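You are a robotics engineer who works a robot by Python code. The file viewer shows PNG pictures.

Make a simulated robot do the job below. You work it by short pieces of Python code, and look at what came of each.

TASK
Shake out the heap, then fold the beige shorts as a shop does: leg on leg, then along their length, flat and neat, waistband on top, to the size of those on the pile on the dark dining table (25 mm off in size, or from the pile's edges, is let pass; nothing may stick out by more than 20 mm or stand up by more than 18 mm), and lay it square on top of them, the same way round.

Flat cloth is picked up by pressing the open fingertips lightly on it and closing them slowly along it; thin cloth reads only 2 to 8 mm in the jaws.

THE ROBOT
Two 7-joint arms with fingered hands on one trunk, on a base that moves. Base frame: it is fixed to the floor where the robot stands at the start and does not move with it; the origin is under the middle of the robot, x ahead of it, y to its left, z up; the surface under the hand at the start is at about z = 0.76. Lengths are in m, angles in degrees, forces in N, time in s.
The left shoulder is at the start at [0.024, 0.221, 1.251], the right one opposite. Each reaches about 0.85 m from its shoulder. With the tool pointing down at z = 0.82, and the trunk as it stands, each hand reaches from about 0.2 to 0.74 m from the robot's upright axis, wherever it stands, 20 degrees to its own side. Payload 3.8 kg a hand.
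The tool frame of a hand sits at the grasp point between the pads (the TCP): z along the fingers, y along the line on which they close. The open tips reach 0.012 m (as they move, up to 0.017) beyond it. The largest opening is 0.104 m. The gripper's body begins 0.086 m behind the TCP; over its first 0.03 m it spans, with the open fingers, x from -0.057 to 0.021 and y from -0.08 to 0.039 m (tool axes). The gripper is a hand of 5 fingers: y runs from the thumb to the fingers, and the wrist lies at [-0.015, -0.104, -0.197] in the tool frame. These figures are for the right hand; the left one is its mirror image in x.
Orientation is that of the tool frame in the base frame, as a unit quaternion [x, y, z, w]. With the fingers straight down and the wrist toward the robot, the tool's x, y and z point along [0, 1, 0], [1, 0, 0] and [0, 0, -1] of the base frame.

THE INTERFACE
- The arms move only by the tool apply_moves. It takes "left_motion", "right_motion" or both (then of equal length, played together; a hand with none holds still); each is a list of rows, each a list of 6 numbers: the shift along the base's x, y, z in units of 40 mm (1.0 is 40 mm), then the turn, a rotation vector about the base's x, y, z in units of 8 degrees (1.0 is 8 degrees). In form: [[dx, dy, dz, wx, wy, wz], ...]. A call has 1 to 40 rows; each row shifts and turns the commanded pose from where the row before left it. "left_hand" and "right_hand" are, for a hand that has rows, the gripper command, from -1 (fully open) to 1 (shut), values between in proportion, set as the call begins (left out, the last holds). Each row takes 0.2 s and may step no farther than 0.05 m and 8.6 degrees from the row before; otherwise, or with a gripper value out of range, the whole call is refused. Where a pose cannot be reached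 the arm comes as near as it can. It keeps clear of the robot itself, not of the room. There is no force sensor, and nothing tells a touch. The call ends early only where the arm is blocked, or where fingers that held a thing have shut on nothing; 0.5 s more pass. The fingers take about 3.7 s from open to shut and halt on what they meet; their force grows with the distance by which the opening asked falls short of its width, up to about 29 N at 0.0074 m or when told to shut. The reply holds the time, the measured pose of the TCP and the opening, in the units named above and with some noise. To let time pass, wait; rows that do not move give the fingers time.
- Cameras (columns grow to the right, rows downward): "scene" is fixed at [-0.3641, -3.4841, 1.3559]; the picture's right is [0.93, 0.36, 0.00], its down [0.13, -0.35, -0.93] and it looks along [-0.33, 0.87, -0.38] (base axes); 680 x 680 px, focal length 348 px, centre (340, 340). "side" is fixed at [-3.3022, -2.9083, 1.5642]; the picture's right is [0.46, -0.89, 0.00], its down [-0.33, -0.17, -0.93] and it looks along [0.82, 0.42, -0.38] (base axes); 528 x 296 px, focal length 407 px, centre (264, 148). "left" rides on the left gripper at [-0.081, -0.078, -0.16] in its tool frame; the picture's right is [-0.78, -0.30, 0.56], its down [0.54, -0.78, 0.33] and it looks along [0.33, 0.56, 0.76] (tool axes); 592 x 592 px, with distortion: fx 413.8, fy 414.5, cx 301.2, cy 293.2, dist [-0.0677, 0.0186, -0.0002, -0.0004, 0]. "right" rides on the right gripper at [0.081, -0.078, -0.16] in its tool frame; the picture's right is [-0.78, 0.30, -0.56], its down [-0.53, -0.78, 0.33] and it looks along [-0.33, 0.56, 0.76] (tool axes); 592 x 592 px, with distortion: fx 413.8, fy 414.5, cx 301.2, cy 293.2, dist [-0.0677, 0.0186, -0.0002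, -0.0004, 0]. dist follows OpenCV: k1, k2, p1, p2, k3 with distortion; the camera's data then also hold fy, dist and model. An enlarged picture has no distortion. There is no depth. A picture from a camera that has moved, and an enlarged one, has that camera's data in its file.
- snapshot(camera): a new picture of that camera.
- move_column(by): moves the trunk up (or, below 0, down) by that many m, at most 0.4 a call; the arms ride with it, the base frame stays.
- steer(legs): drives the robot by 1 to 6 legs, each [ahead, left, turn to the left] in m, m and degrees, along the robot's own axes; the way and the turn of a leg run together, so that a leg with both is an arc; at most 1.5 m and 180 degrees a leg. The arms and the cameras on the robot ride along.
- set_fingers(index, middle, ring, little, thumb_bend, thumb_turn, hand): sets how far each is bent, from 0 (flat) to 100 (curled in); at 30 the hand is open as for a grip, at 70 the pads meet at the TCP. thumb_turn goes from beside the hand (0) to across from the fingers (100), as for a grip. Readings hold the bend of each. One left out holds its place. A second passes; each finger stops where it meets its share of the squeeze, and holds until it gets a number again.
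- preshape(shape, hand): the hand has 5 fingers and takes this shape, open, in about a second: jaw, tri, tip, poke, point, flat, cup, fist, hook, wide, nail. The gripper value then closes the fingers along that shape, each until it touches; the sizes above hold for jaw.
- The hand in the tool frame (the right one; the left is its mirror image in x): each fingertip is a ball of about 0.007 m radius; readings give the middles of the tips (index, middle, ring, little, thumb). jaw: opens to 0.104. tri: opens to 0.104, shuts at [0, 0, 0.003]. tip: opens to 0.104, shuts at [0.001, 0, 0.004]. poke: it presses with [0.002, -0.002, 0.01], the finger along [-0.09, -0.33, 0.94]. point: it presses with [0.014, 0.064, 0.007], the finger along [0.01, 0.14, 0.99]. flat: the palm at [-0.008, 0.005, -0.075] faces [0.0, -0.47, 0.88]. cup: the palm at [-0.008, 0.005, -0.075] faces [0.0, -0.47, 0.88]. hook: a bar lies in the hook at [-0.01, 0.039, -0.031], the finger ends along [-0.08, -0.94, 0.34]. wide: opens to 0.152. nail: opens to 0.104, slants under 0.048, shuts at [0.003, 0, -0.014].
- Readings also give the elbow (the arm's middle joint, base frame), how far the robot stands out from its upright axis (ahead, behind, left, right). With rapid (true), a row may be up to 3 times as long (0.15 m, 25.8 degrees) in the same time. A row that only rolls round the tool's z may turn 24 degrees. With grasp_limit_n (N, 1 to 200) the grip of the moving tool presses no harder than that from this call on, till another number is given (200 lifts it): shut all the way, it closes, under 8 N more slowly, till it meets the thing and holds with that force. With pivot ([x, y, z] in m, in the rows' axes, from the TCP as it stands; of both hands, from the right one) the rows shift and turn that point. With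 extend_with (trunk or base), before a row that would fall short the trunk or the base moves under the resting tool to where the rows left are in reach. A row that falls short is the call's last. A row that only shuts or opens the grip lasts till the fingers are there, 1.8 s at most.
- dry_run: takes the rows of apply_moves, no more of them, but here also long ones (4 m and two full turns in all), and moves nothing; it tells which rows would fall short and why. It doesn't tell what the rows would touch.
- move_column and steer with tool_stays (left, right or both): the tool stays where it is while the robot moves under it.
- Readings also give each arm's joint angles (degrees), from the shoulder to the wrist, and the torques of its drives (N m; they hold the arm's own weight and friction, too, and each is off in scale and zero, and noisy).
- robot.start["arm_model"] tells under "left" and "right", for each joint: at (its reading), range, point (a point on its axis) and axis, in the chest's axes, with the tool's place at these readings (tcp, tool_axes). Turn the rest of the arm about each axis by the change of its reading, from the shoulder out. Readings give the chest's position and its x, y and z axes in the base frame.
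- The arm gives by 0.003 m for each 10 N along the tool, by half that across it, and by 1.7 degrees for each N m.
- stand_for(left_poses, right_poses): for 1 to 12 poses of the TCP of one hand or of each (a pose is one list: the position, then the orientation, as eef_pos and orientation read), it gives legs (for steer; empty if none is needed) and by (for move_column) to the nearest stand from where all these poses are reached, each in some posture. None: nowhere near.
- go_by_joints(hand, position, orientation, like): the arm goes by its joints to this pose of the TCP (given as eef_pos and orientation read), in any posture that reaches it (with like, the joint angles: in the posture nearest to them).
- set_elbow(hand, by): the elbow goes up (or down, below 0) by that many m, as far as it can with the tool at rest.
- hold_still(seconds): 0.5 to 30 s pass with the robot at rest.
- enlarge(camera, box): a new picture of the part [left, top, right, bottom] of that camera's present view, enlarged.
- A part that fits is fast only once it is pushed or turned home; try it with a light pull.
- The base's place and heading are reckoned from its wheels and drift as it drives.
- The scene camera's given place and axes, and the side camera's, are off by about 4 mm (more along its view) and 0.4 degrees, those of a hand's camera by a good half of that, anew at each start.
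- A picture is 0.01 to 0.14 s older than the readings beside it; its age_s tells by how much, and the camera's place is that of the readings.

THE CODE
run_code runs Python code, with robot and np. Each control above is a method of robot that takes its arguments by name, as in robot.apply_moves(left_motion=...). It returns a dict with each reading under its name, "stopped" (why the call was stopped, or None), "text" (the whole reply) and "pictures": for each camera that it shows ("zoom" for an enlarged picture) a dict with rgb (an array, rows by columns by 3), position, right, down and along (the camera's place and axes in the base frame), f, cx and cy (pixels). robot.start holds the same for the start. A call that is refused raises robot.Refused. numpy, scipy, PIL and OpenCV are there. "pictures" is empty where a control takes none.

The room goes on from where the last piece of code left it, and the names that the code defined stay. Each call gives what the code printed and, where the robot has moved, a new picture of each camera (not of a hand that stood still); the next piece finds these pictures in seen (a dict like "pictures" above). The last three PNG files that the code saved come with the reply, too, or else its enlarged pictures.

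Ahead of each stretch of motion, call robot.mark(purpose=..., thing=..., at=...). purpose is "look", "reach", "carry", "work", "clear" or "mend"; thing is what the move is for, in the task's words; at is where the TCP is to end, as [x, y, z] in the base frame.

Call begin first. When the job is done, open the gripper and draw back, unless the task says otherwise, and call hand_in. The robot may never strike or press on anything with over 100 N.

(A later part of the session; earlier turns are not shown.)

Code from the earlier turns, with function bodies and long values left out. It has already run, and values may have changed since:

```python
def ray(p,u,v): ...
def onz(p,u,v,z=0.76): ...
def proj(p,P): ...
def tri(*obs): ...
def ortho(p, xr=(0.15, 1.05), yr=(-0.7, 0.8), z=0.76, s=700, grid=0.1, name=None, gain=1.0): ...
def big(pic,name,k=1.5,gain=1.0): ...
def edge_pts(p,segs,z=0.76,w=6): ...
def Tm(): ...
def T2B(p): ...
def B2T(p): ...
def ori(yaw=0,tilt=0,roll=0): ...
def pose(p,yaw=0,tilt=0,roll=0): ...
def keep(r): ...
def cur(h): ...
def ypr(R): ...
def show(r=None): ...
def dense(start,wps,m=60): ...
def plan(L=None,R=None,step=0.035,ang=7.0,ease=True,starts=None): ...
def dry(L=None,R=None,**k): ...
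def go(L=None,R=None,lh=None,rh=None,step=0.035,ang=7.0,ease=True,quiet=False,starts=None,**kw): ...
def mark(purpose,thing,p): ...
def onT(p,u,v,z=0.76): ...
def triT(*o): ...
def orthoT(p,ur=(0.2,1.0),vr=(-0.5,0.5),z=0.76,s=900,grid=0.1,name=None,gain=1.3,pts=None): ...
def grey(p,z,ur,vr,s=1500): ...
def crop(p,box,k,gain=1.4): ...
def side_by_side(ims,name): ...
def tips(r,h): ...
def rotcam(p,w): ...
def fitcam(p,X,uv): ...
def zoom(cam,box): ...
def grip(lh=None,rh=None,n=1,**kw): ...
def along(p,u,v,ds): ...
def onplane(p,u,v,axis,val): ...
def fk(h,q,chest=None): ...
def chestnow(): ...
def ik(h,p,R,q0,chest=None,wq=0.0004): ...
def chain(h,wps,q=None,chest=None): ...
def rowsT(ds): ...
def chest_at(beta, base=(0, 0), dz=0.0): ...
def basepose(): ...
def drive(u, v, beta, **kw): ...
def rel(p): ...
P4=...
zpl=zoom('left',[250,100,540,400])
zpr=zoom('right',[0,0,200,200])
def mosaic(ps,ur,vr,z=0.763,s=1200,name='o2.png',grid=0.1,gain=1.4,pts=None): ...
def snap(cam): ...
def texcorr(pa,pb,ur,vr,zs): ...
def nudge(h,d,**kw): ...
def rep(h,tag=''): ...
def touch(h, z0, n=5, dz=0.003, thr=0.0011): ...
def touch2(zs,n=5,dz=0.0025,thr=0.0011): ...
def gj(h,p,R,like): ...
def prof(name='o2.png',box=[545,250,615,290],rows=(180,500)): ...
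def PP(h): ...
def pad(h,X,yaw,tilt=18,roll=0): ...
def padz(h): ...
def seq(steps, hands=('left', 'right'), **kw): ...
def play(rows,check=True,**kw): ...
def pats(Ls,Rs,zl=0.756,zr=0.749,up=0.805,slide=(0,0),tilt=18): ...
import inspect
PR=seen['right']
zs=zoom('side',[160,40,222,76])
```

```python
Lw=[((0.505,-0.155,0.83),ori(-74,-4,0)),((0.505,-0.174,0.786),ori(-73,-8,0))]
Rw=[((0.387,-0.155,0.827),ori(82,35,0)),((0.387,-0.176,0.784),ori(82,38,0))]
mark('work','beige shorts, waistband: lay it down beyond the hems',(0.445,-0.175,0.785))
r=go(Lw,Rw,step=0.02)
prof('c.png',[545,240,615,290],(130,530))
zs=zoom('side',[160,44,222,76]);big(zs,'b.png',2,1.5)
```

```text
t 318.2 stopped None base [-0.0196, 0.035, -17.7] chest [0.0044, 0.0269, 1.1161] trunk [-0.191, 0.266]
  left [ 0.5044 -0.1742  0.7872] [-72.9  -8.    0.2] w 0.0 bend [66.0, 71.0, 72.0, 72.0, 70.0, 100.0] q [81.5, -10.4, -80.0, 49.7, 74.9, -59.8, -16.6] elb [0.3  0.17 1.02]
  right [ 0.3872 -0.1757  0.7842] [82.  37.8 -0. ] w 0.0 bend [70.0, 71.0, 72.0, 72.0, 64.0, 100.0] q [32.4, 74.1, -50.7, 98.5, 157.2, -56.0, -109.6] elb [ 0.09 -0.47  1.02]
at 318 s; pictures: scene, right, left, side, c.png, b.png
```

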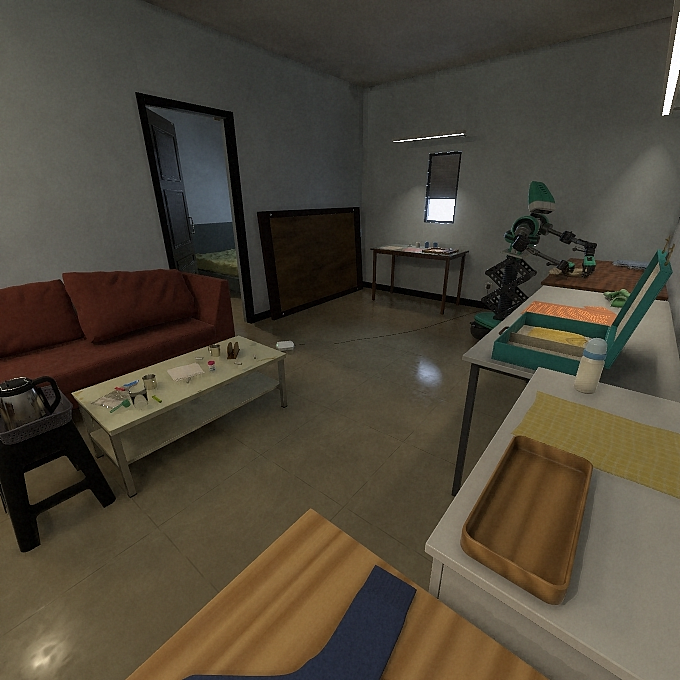

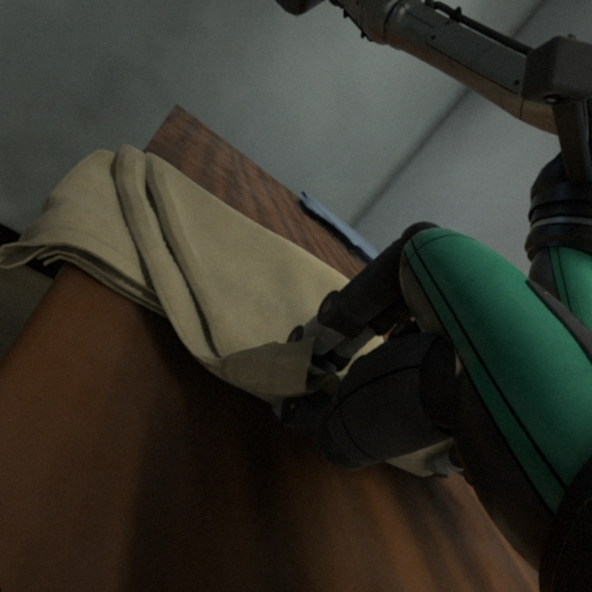

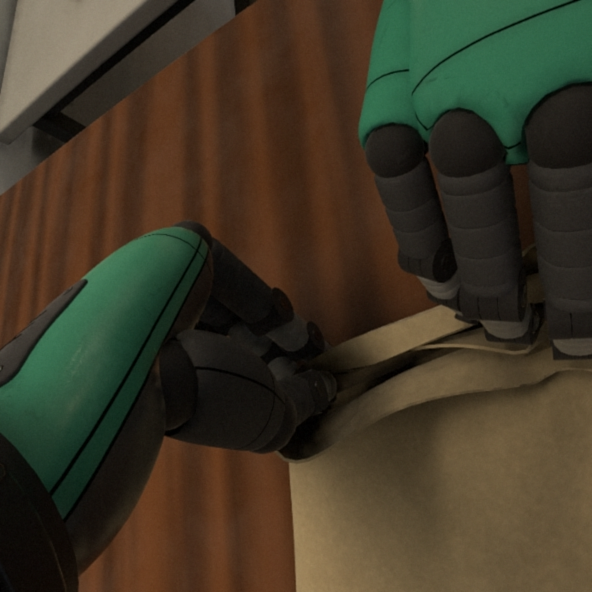

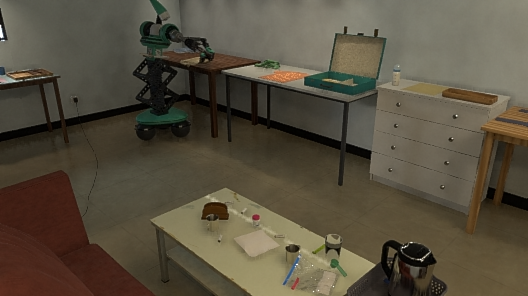

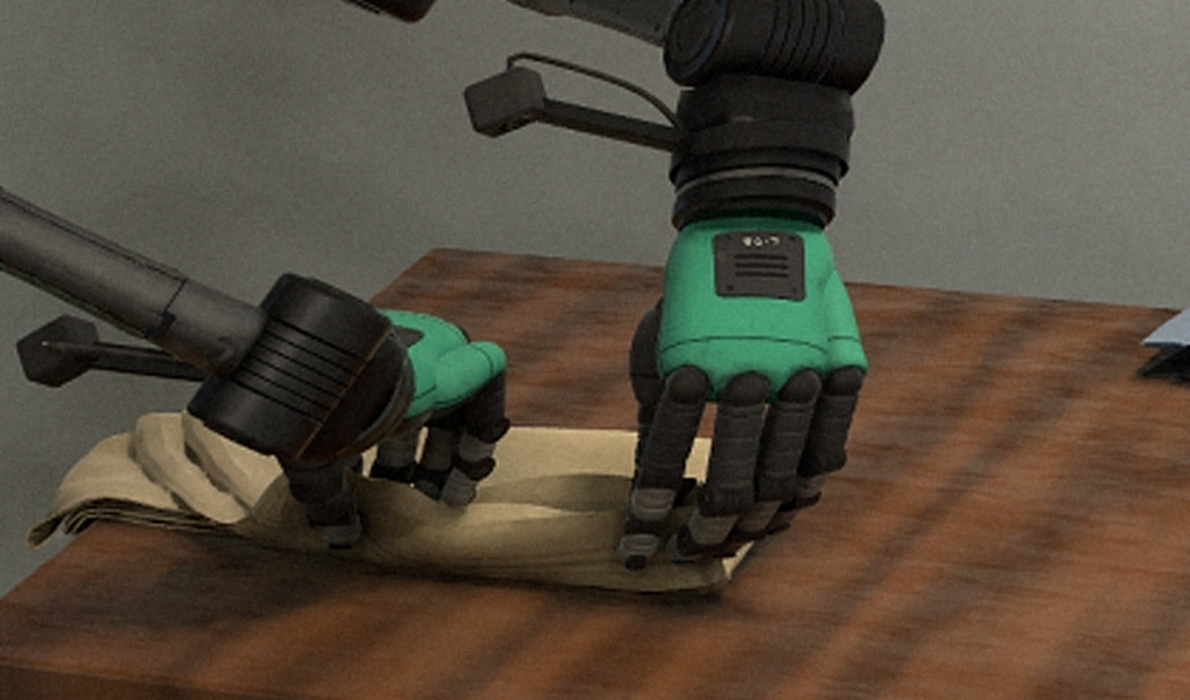

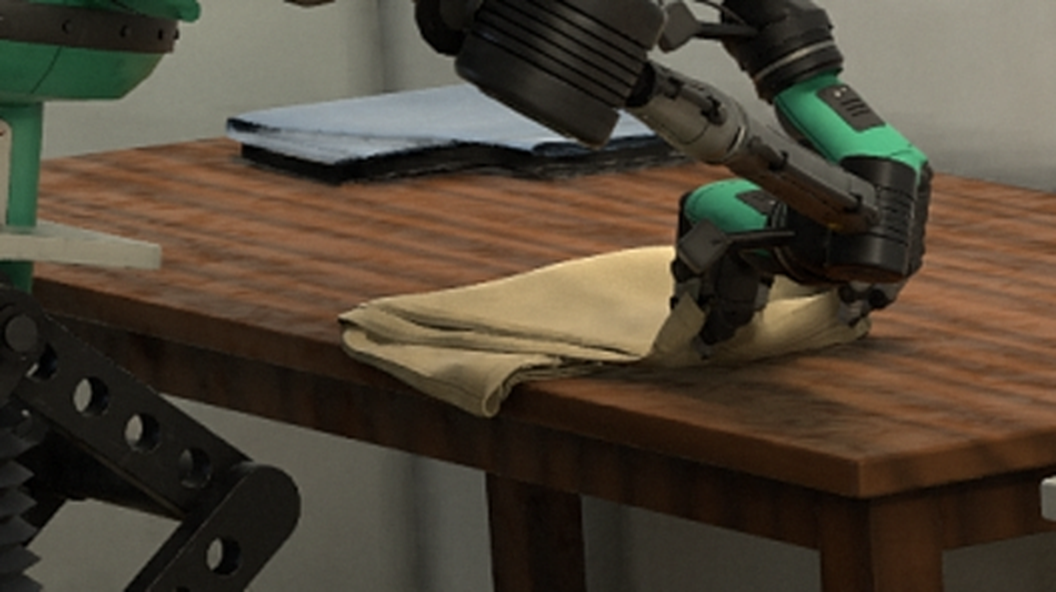

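```python
PR=seen['right'];PL=seen['left']
zr=zoom('right',[0,110,400,440]);big(zr,'a.png',1.8,1.8)
sc=zoom('scene',[545,240,615,290])
orthoT(PR,(0.15,0.7),(-0.3,0.25),0.768,1800,0.05,'b.png',1.7) 
def sidept(x,y): return (zs,x/2,y/2)
print('fold near', np.round(triT((PR,128,146),sidept(345,315)),3) if True else None)
```

```text
Traceback (most recent call last):
  File "code92", line 6, in <module>
    print('fold near', np.round(triT((PR,128,146),sidept(345,315)),3) if True else None)
                       ~~~~~~~~^^^^^^^^^^^^^^^^^^^^^^^^^^^^^^^^^^^^^^
ValueError: setting an array element with a sequence. The requested array has an inhomogeneous shape after 1 dimensions. The detected shape was (2,) + inhomogeneous part.
at 318 s; pictures: a.png, b.png
```

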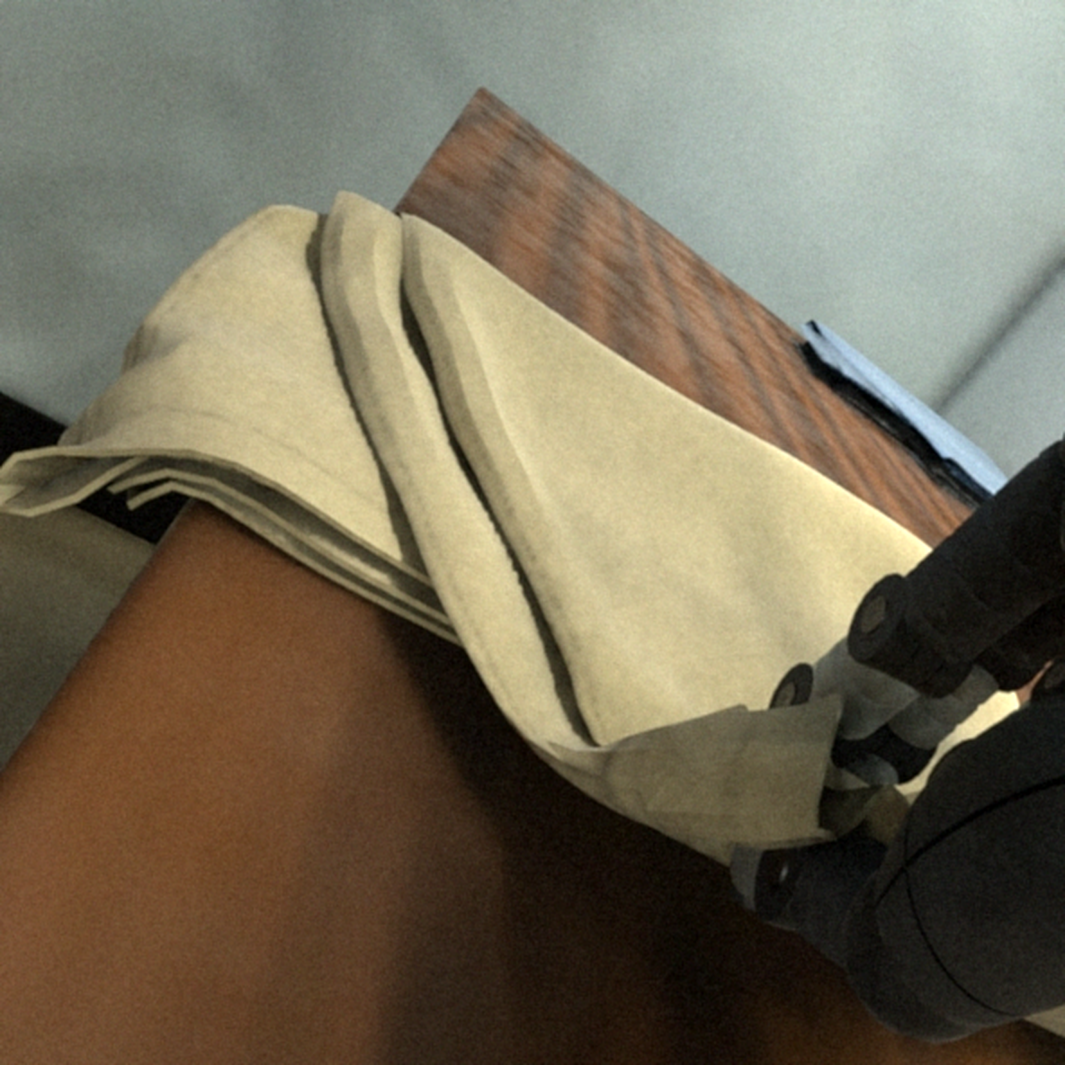

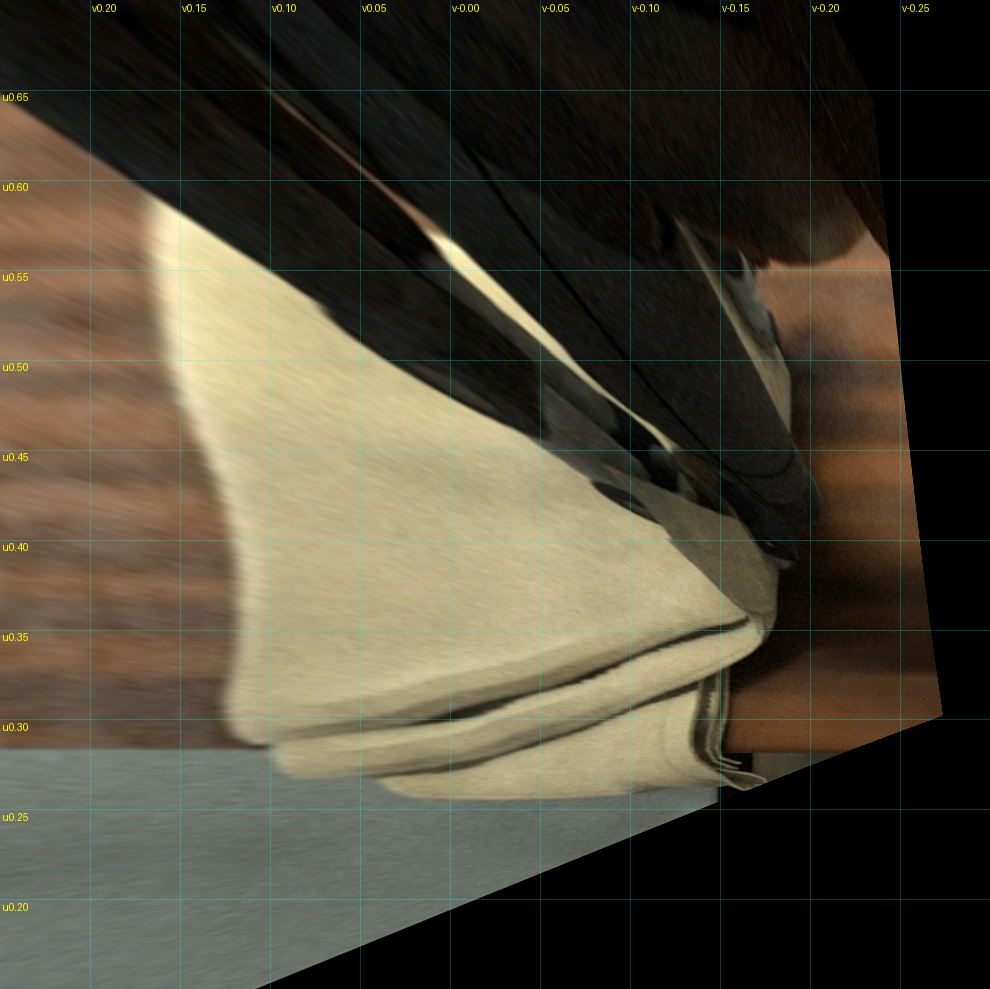

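```python
print(triT((PR,128,146),sidept(345,315)))
print(triT((zr,345/1.8,193/1.8),sidept(338,318)))
print(triT((zr,408/1.8,214/1.8),sidept(372,298)))
for z in (0.775,0.785,0.795,0.805): print(z,np.round(onT(zr,408/1.8,214/1.8,z),3),np.round(onT(zr,930/1.8,548/1.8,z),3),np.round(onT(zs,660/2,246/2,z),3),np.round(onT(zs,372/2,298/2,z),3))
pl=PL;orthoT(pl,(0.3,0.7),(-0.3,0.1),0.768,1800,0.05,'b.png',1.7) 
```

```text
(array([0.2726, 0.049 , 0.7785]), [0.002, 0.002])
(array([0.27  , 0.0534, 0.7767]), [0.0017, 0.0017])
(array([0.288 , 0.0396, 0.7873]), [0.0034, 0.0034])
0.775 [0.288 0.08  0.775] [0.564 0.124 0.775] [0.594 0.147 0.775] [0.339 0.117 0.775]
0.785 [0.288 0.034 0.785] [0.532 0.073 0.785] [0.558 0.097 0.785] [0.306 0.068 0.785]
0.795 [ 0.288 -0.012  0.795] [0.5   0.022 0.795] [0.522 0.047 0.795] [0.273 0.018 0.795]
0.805 [ 0.287 -0.057  0.805] [ 0.468 -0.029  0.805] [ 0.486 -0.003  0.805] [ 0.241 -0.031  0.805]
at 318 s; pictures: b.png
```

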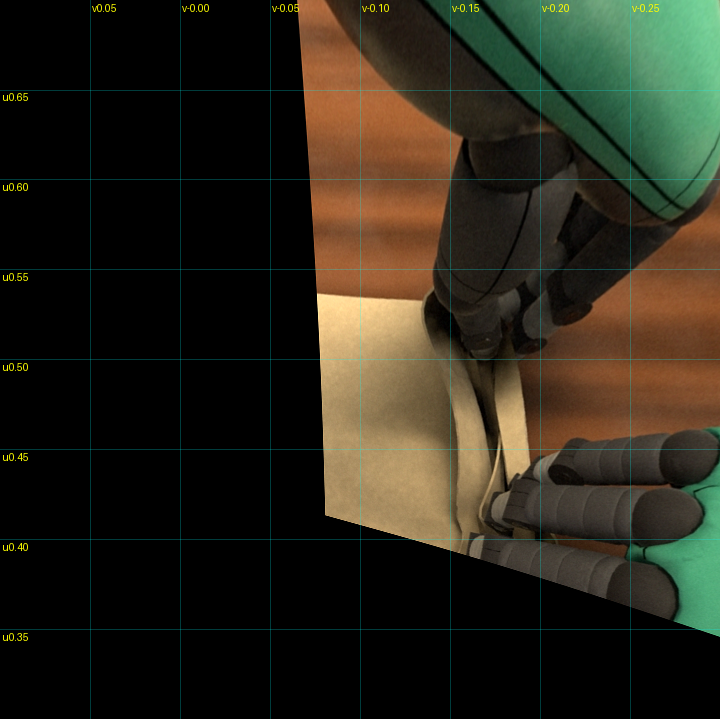

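```python
Lw=[((0.505,-0.20,0.783),ori(-73,0,0)),((0.502,-0.238,0.784),ori(-72,10,0)),((0.49,-0.245,0.81),ori(-68,14,0)),((0.46,-0.16,0.90),ori(-45,14,0))]
Rw=[((0.387,-0.205,0.781),ori(82,24,0)),((0.387,-0.245,0.780),ori(82,14,0)),((0.385,-0.275,0.805),ori(78,14,0)),((0.40,-0.32,0.89),ori(50,14,0))]
d=dry(Lw,Rw,step=0.02)
if 'every row' in d['text']:
    mark('clear','beige shorts, waistband: let go and stroke it down',(0.43,-0.24,0.89))
    r=grip(lh=0.5,rh=0.5,n=3);show(r)
    r=go(Lw[:2],Rw[:2],step=0.012,ang=4,quiet=True)
    r=go(Lw[2:],Rw[2:],step=0.03)
    prof('c.png',[545,240,615,290],(130,530))
    zs=zoom('side',[160,44,222,76]);big(zs,'b.png',2,1.5)
```

```text
dry 14 every row is in reach
left fingertips at the last pose, as now bent (base frame): [[0.386, -0.302, 0.896], [0.401, -0.291, 0.897], [0.413, -0.281, 0.899], [0.426, -0.273, 0.912], [0.384, -0.288, 0.896]]
right fingertips at the last pose, as now bent (base frame): [[0.283, -0.42, 0.887], [0.292, -0.435, 0.885], [0.298, -0.451, 0.89], [0.304, -0.463, 0.902], [0.272, -0.436, 0.884]]
t 319.9 stopped None base [-0.0196, 0.035, -17.7] chest [0.0045, 0.0267, 1.1161] trunk [-0.191, 0.266]
  left [ 0.5045 -0.1745  0.7867] [-72.9  -8.    0.2] w 0.0265 bend [60.0, 60.0, 60.0, 60.0, 60.0, 100.0] q [81.4, -10.4, -80.0, 49.7, 74.8, -59.7, -16.6] elb [0.3  0.17 1.02]
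  right [ 0.3875 -0.176   0.7841] [82.  37.7 -0.1] w 0.0229 bend [61.0, 60.0, 63.0, 63.0, 64.0, 100.0] q [32.4, 74.2, -50.7, 98.5, 157.1, -55.9, -109.5] elb [ 0.09 -0.47  1.02]
t 324.0 stopped None base [-0.0196, 0.035, -17.7] chest [0.0038, 0.0271, 1.1169] trunk [-0.191, 0.266]
  left [ 0.4602 -0.1599  0.8998] [-45.   14.2   0.1] w 0.0265 bend [60.0, 60.0, 60.0, 60.0, 60.0, 100.0] q [84.4, 11.8, -82.1, 100.3, 38.5, -59.8, 49.2] elb [0.32 0.28 1.03]
  right [ 0.3997 -0.3198  0.8899] [49.9 13.8  0.2] w 0.0241 bend [59.0, 60.0, 60.0, 60.0, 61.0, 100.0] q [45.6, 108.3, -53.9, 116.2, 149.5, -36.6, -73.0] elb [ 0.01 -0.48  1.18]
at 324 s; pictures: scene, right, left, side, c.png, b.png
```

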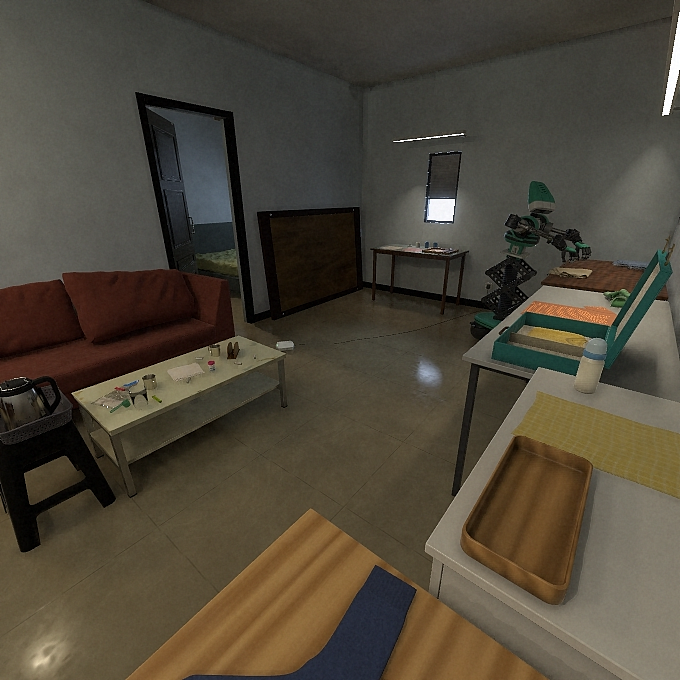

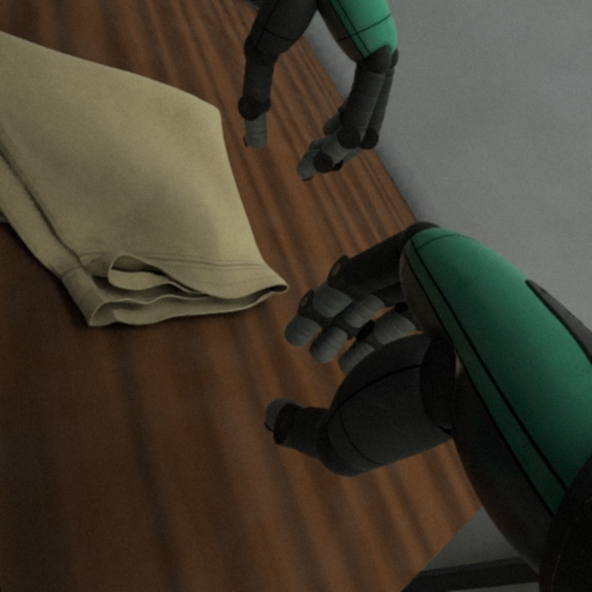

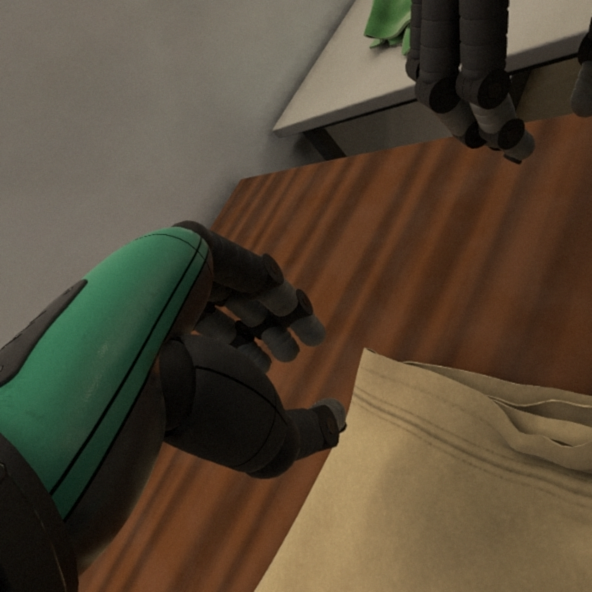

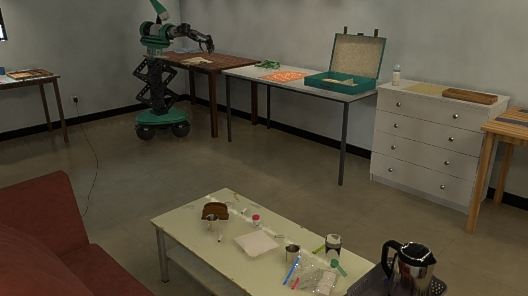

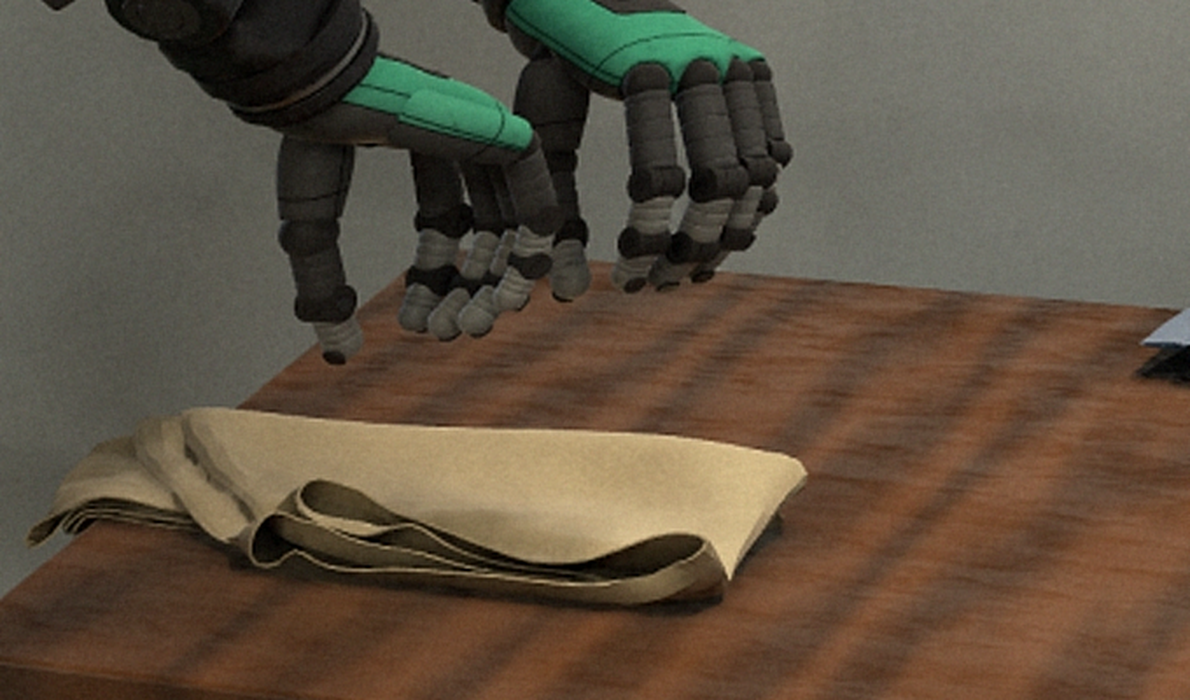

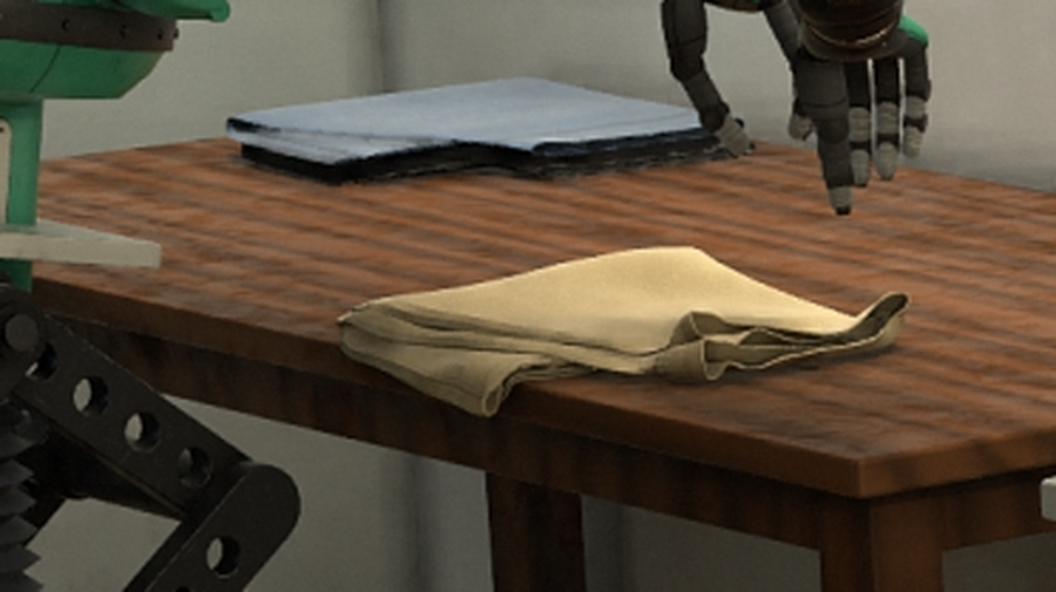

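```python
PR=seen['right'];PL=seen['left'];sc=zoom('scene',[545,240,615,290])
mosaic([PR,PL],(0.2,0.65),(-0.3,0.15),0.772,2200,'a.png',0.05,1.6)
orthoT(PR,(0.2,0.65),(-0.3,0.15),0.772,2200,0.05,'b.png',1.7)
zr=zoom('right',[0,170,320,380]);big(zr,'c.png',1.8,1.8)
def scpt(x,y): return (sc,x/1.75,y/1.75+130)
print(sc['rgb'].shape)
print('far waist corner',triT((PR,288,287),(PL,364,348)),triT((PR,288,287),scpt(706,537),sidept(908,296)))
print('near loop',triT((PR,118,254),scpt(318,481),sidept(692,312)))
print('near lower corner',triT((PR,90,324),scpt(252,560),sidept(712,380)))
print('far fold corner',triT((PR,219,110),scpt(803,465),sidept(695,249)))
```

```text
(680, 680, 3)
far waist corner (array([ 0.5331, -0.213 ,  0.7854]), [0.0019, 0.0019]) (array([ 0.5218, -0.2189,  0.7956]), [0.0017, 0.0008, 0.0021])
near loop (array([ 0.3706, -0.1943,  0.8003]), [0.0049, 0.0032, 0.002])
near lower corner (array([ 0.3564, -0.2278,  0.7655]), [0.0045, 0.0037, 0.0023])
far fold corner (array([0.5362, 0.0214, 0.7932]), [0.0039, 0.0007, 0.0043])
at 324 s; pictures: a.png, b.png, c.png
```

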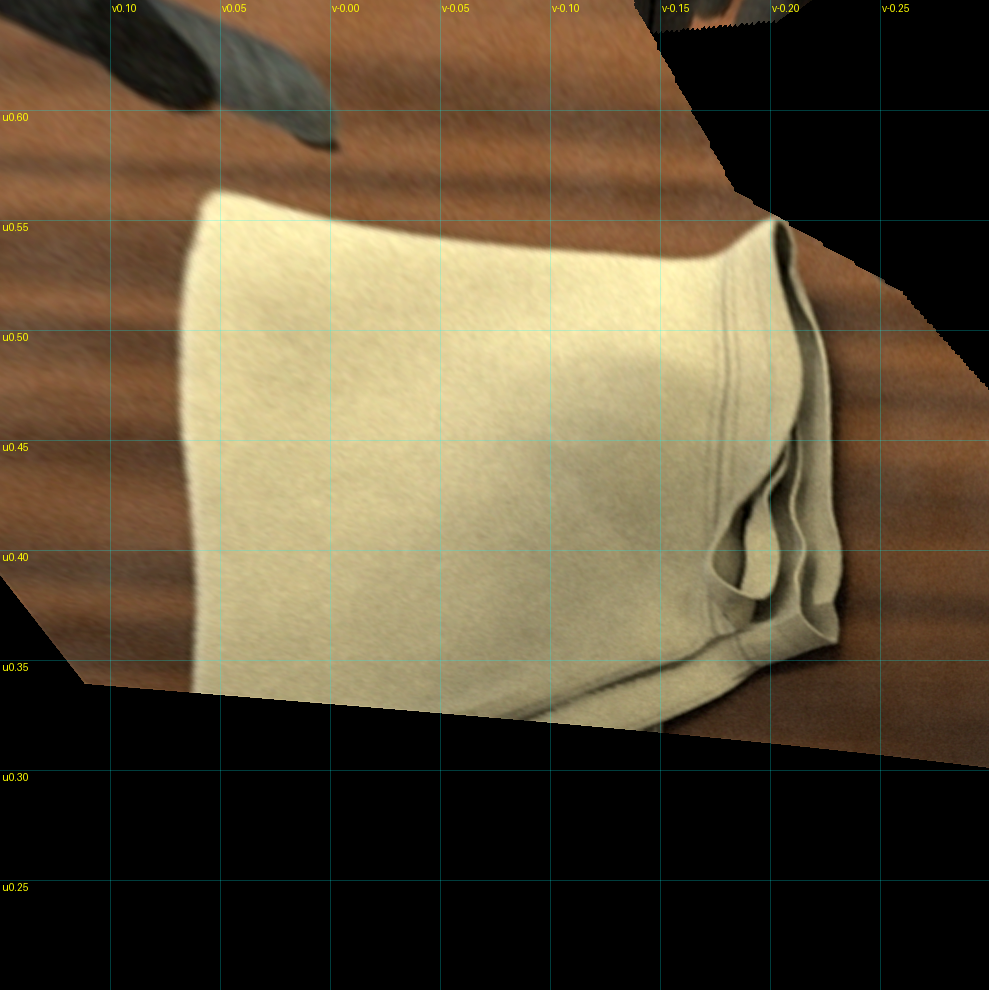

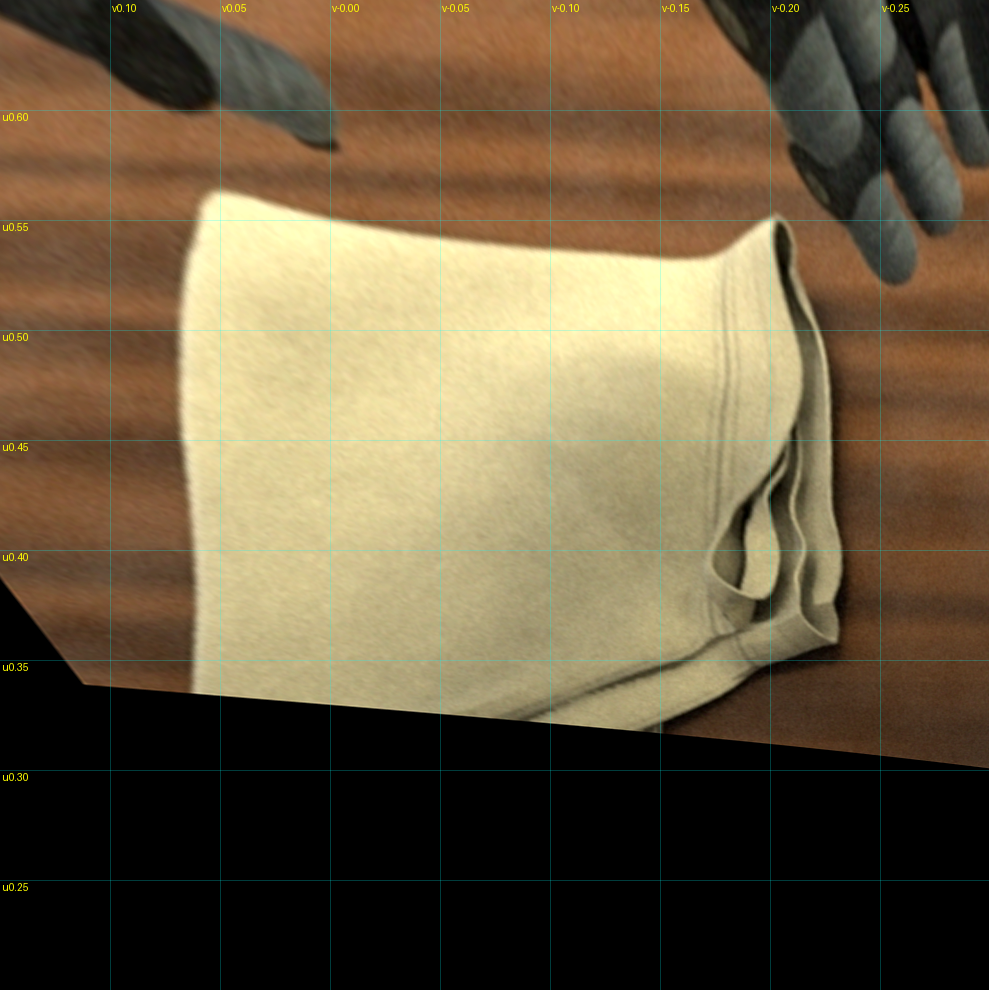

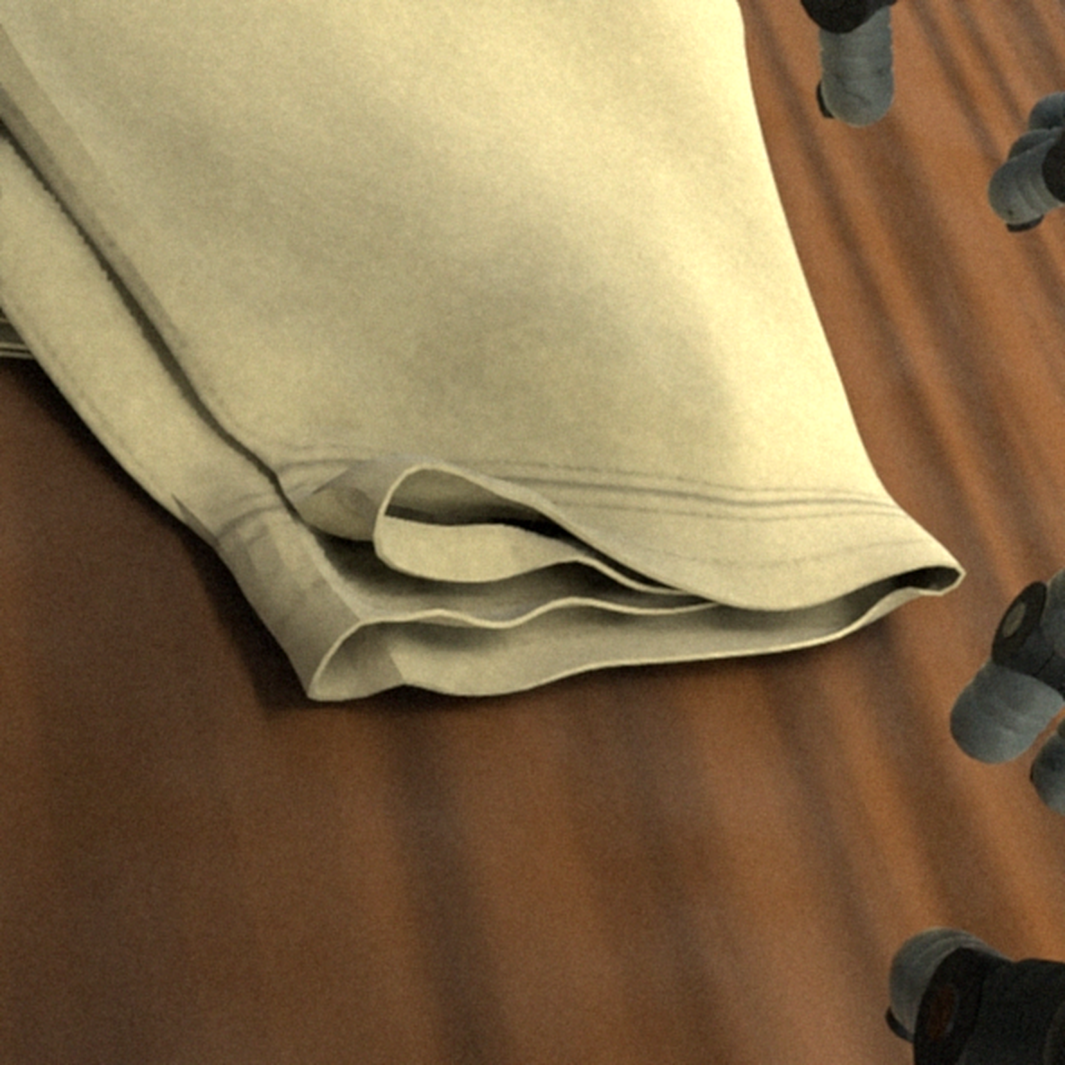

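```python
Lw=[((0.41,0.0,0.925),ori(-42,14,0)),((0.37,0.125,0.91),ori(-40,12,0))]
d=dry(Lw,None)
if 'every row' in d['text']:
    mark('reach','beige shorts, the fold: to pat it flat',(0.37,0.125,0.91))
    r=go(Lw,None)
    PL2=snap('left');PR2=snap('right')
    orthoT(PL2,(0.2,0.65),(-0.3,0.15),0.775,2200,0.05,'a.png',1.5);print(B2T(PL2['position']),B2T(PR2['position']))
```

```text
dry 10 left hand would fall short: row 9, 10 (row 9: joint 4 at its end (1 is at the shoulder); short by 0.01 m and 0.0 degrees; the last pose is in reach with the trunk moved by 0.05 m; with extend_with the robot looks for a place from which the rows are in reach)
left fingertips at the last pose, as now bent (base frame): [[0.396, -0.015, 0.911], [0.411, -0.007, 0.911], [0.424, 0.003, 0.915], [0.436, 0.01, 0.927], [0.38, 0.022, 0.903]]
at 324 s; pictures: scene, side
```

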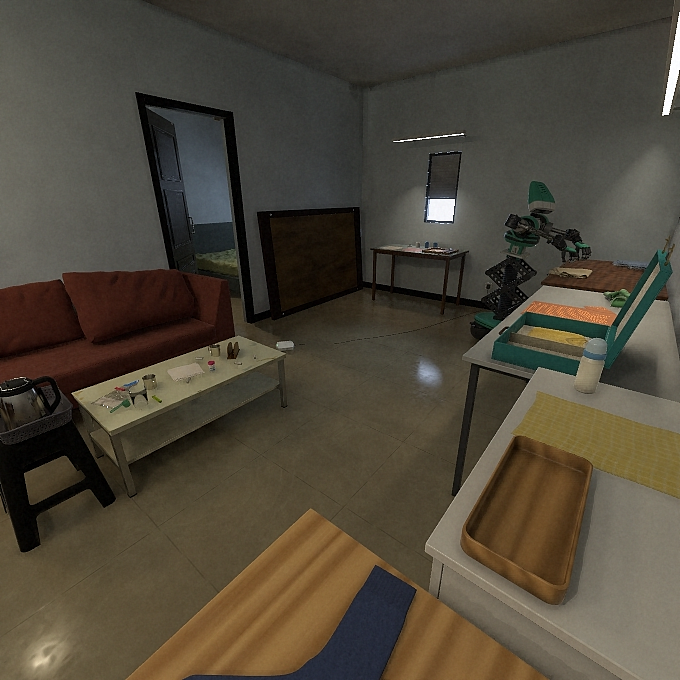

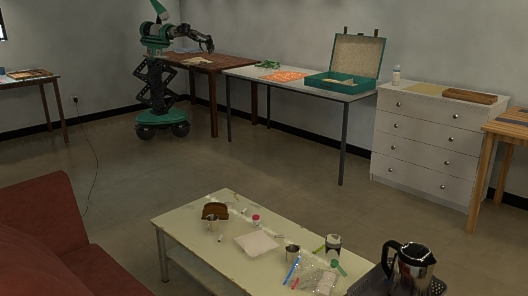

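```python
Lw=[((0.42,-0.02,0.905),ori(-46,10,0)),((0.385,0.10,0.885),ori(-46,6,0))]
d=dry(Lw,None)
if 'every row' in d['text']:
    mark('reach','beige shorts, the fold: to pat it flat',(0.385,0.10,0.885))
    r=go(Lw,None)
    PL2=snap('left');PR2=snap('right')
    orthoT(PL2,(0.2,0.65),(-0.3,0.15),0.775,2200,0.05,'a.png',1.5);print(B2T(PL2['position']),B2T(PR2['position']))
```

```text
dry 9 every row is in reach
left fingertips at the last pose, as now bent (base frame): [[0.4, -0.044, 0.883], [0.416, -0.037, 0.883], [0.43, -0.029, 0.887], [0.444, -0.024, 0.9], [0.388, -0.005, 0.88]]
t 326.1 stopped None base [-0.0196, 0.035, -17.7] chest [0.0042, 0.0272, 1.1161] trunk [-0.191, 0.266]
  left [0.3852 0.1003 0.885 ] [-46.2   6.1   0. ] w 0.0265 bend [60.0, 60.0, 60.0, 60.0, 60.0, 100.0] q [82.1, 65.3, -79.4, 137.5, 58.9, -53.0, 32.0] elb [0.18 0.5  1.07]
  right [ 0.3996 -0.3193  0.8905] [50.1 13.8  0.2] w 0.0241 bend [59.0, 60.0, 60.0, 60.0, 61.0, 100.0] q [45.7, 108.5, -53.9, 116.3, 149.7, -36.6, -73.1] elb [ 0.01 -0.48  1.18]
[0.26055162 0.11179371 1.036     ] [ 0.2645838  -0.35390962  1.0267    ]
at 326 s; pictures: scene, left, side, a.png
```

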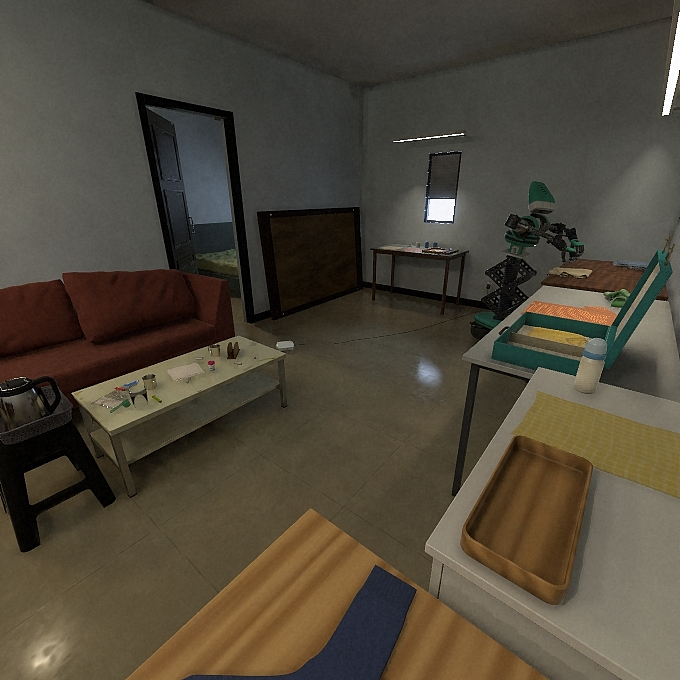

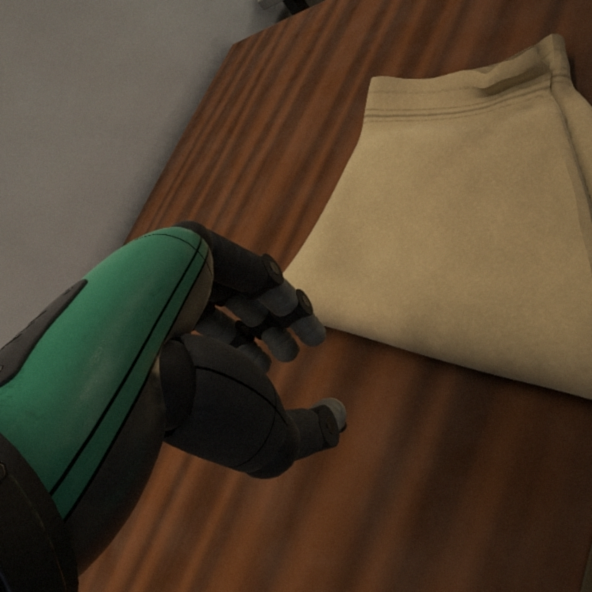

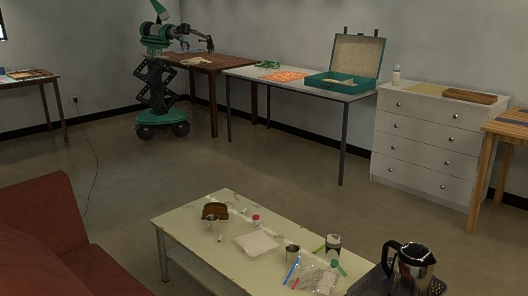

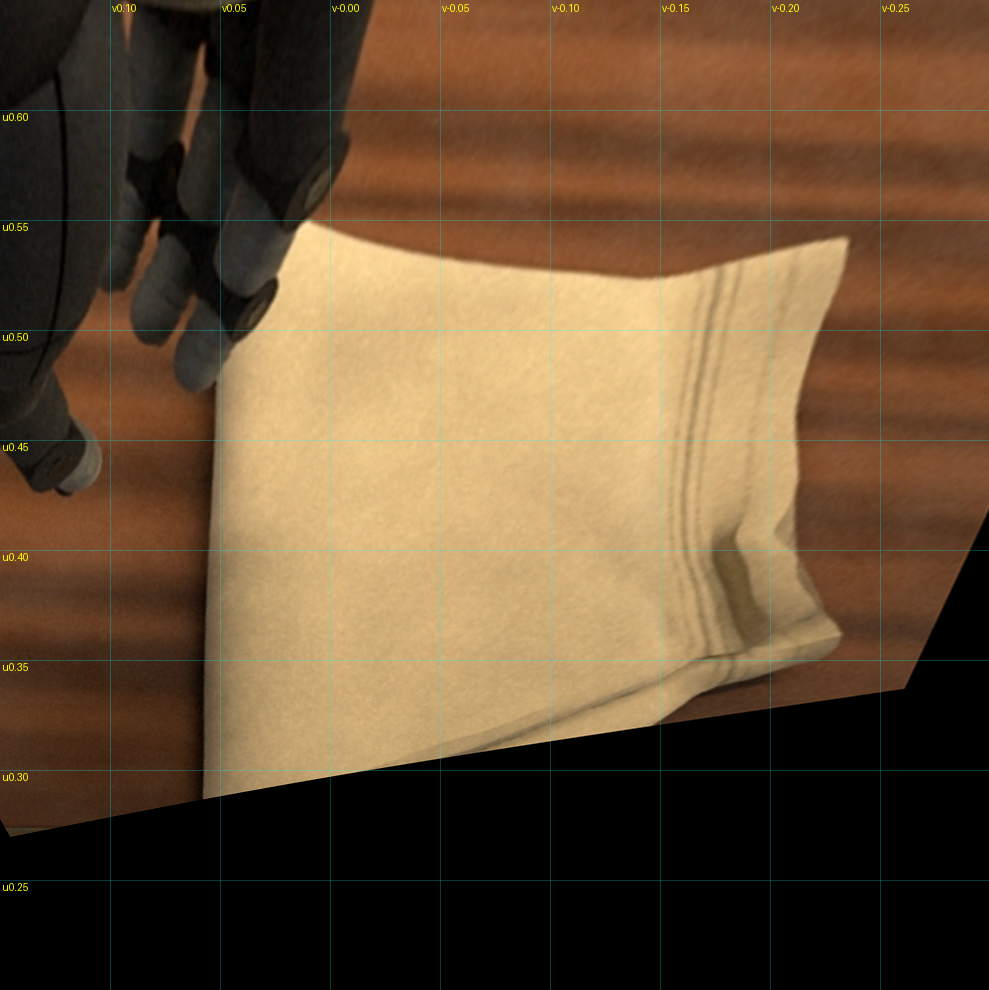

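```python
print([ (k,np.round(B2T(p['position']),3)) for k,p in (('P4l',P4['left']),('zpl',zpl),('zpr',zpr))])
orthoT(zpl,(0.55,1.0),(0.45,0.9),0.783,2200,0.05,'a.png',1.3)
orthoT(zpr,(0.55,1.0),(0.45,0.9),0.783,2200,0.05,'b.png',1.5)
big(zpl,'c.png',1.8,1.3)
```

```text
[('P4l', array([0.476, 0.623, 1.21 ])), ('zpl', array([0.476, 0.623, 1.21 ])), ('zpr', array([0.399, 0.235, 1.204]))]
at 326 s; pictures: a.png, b.png, c.png
```

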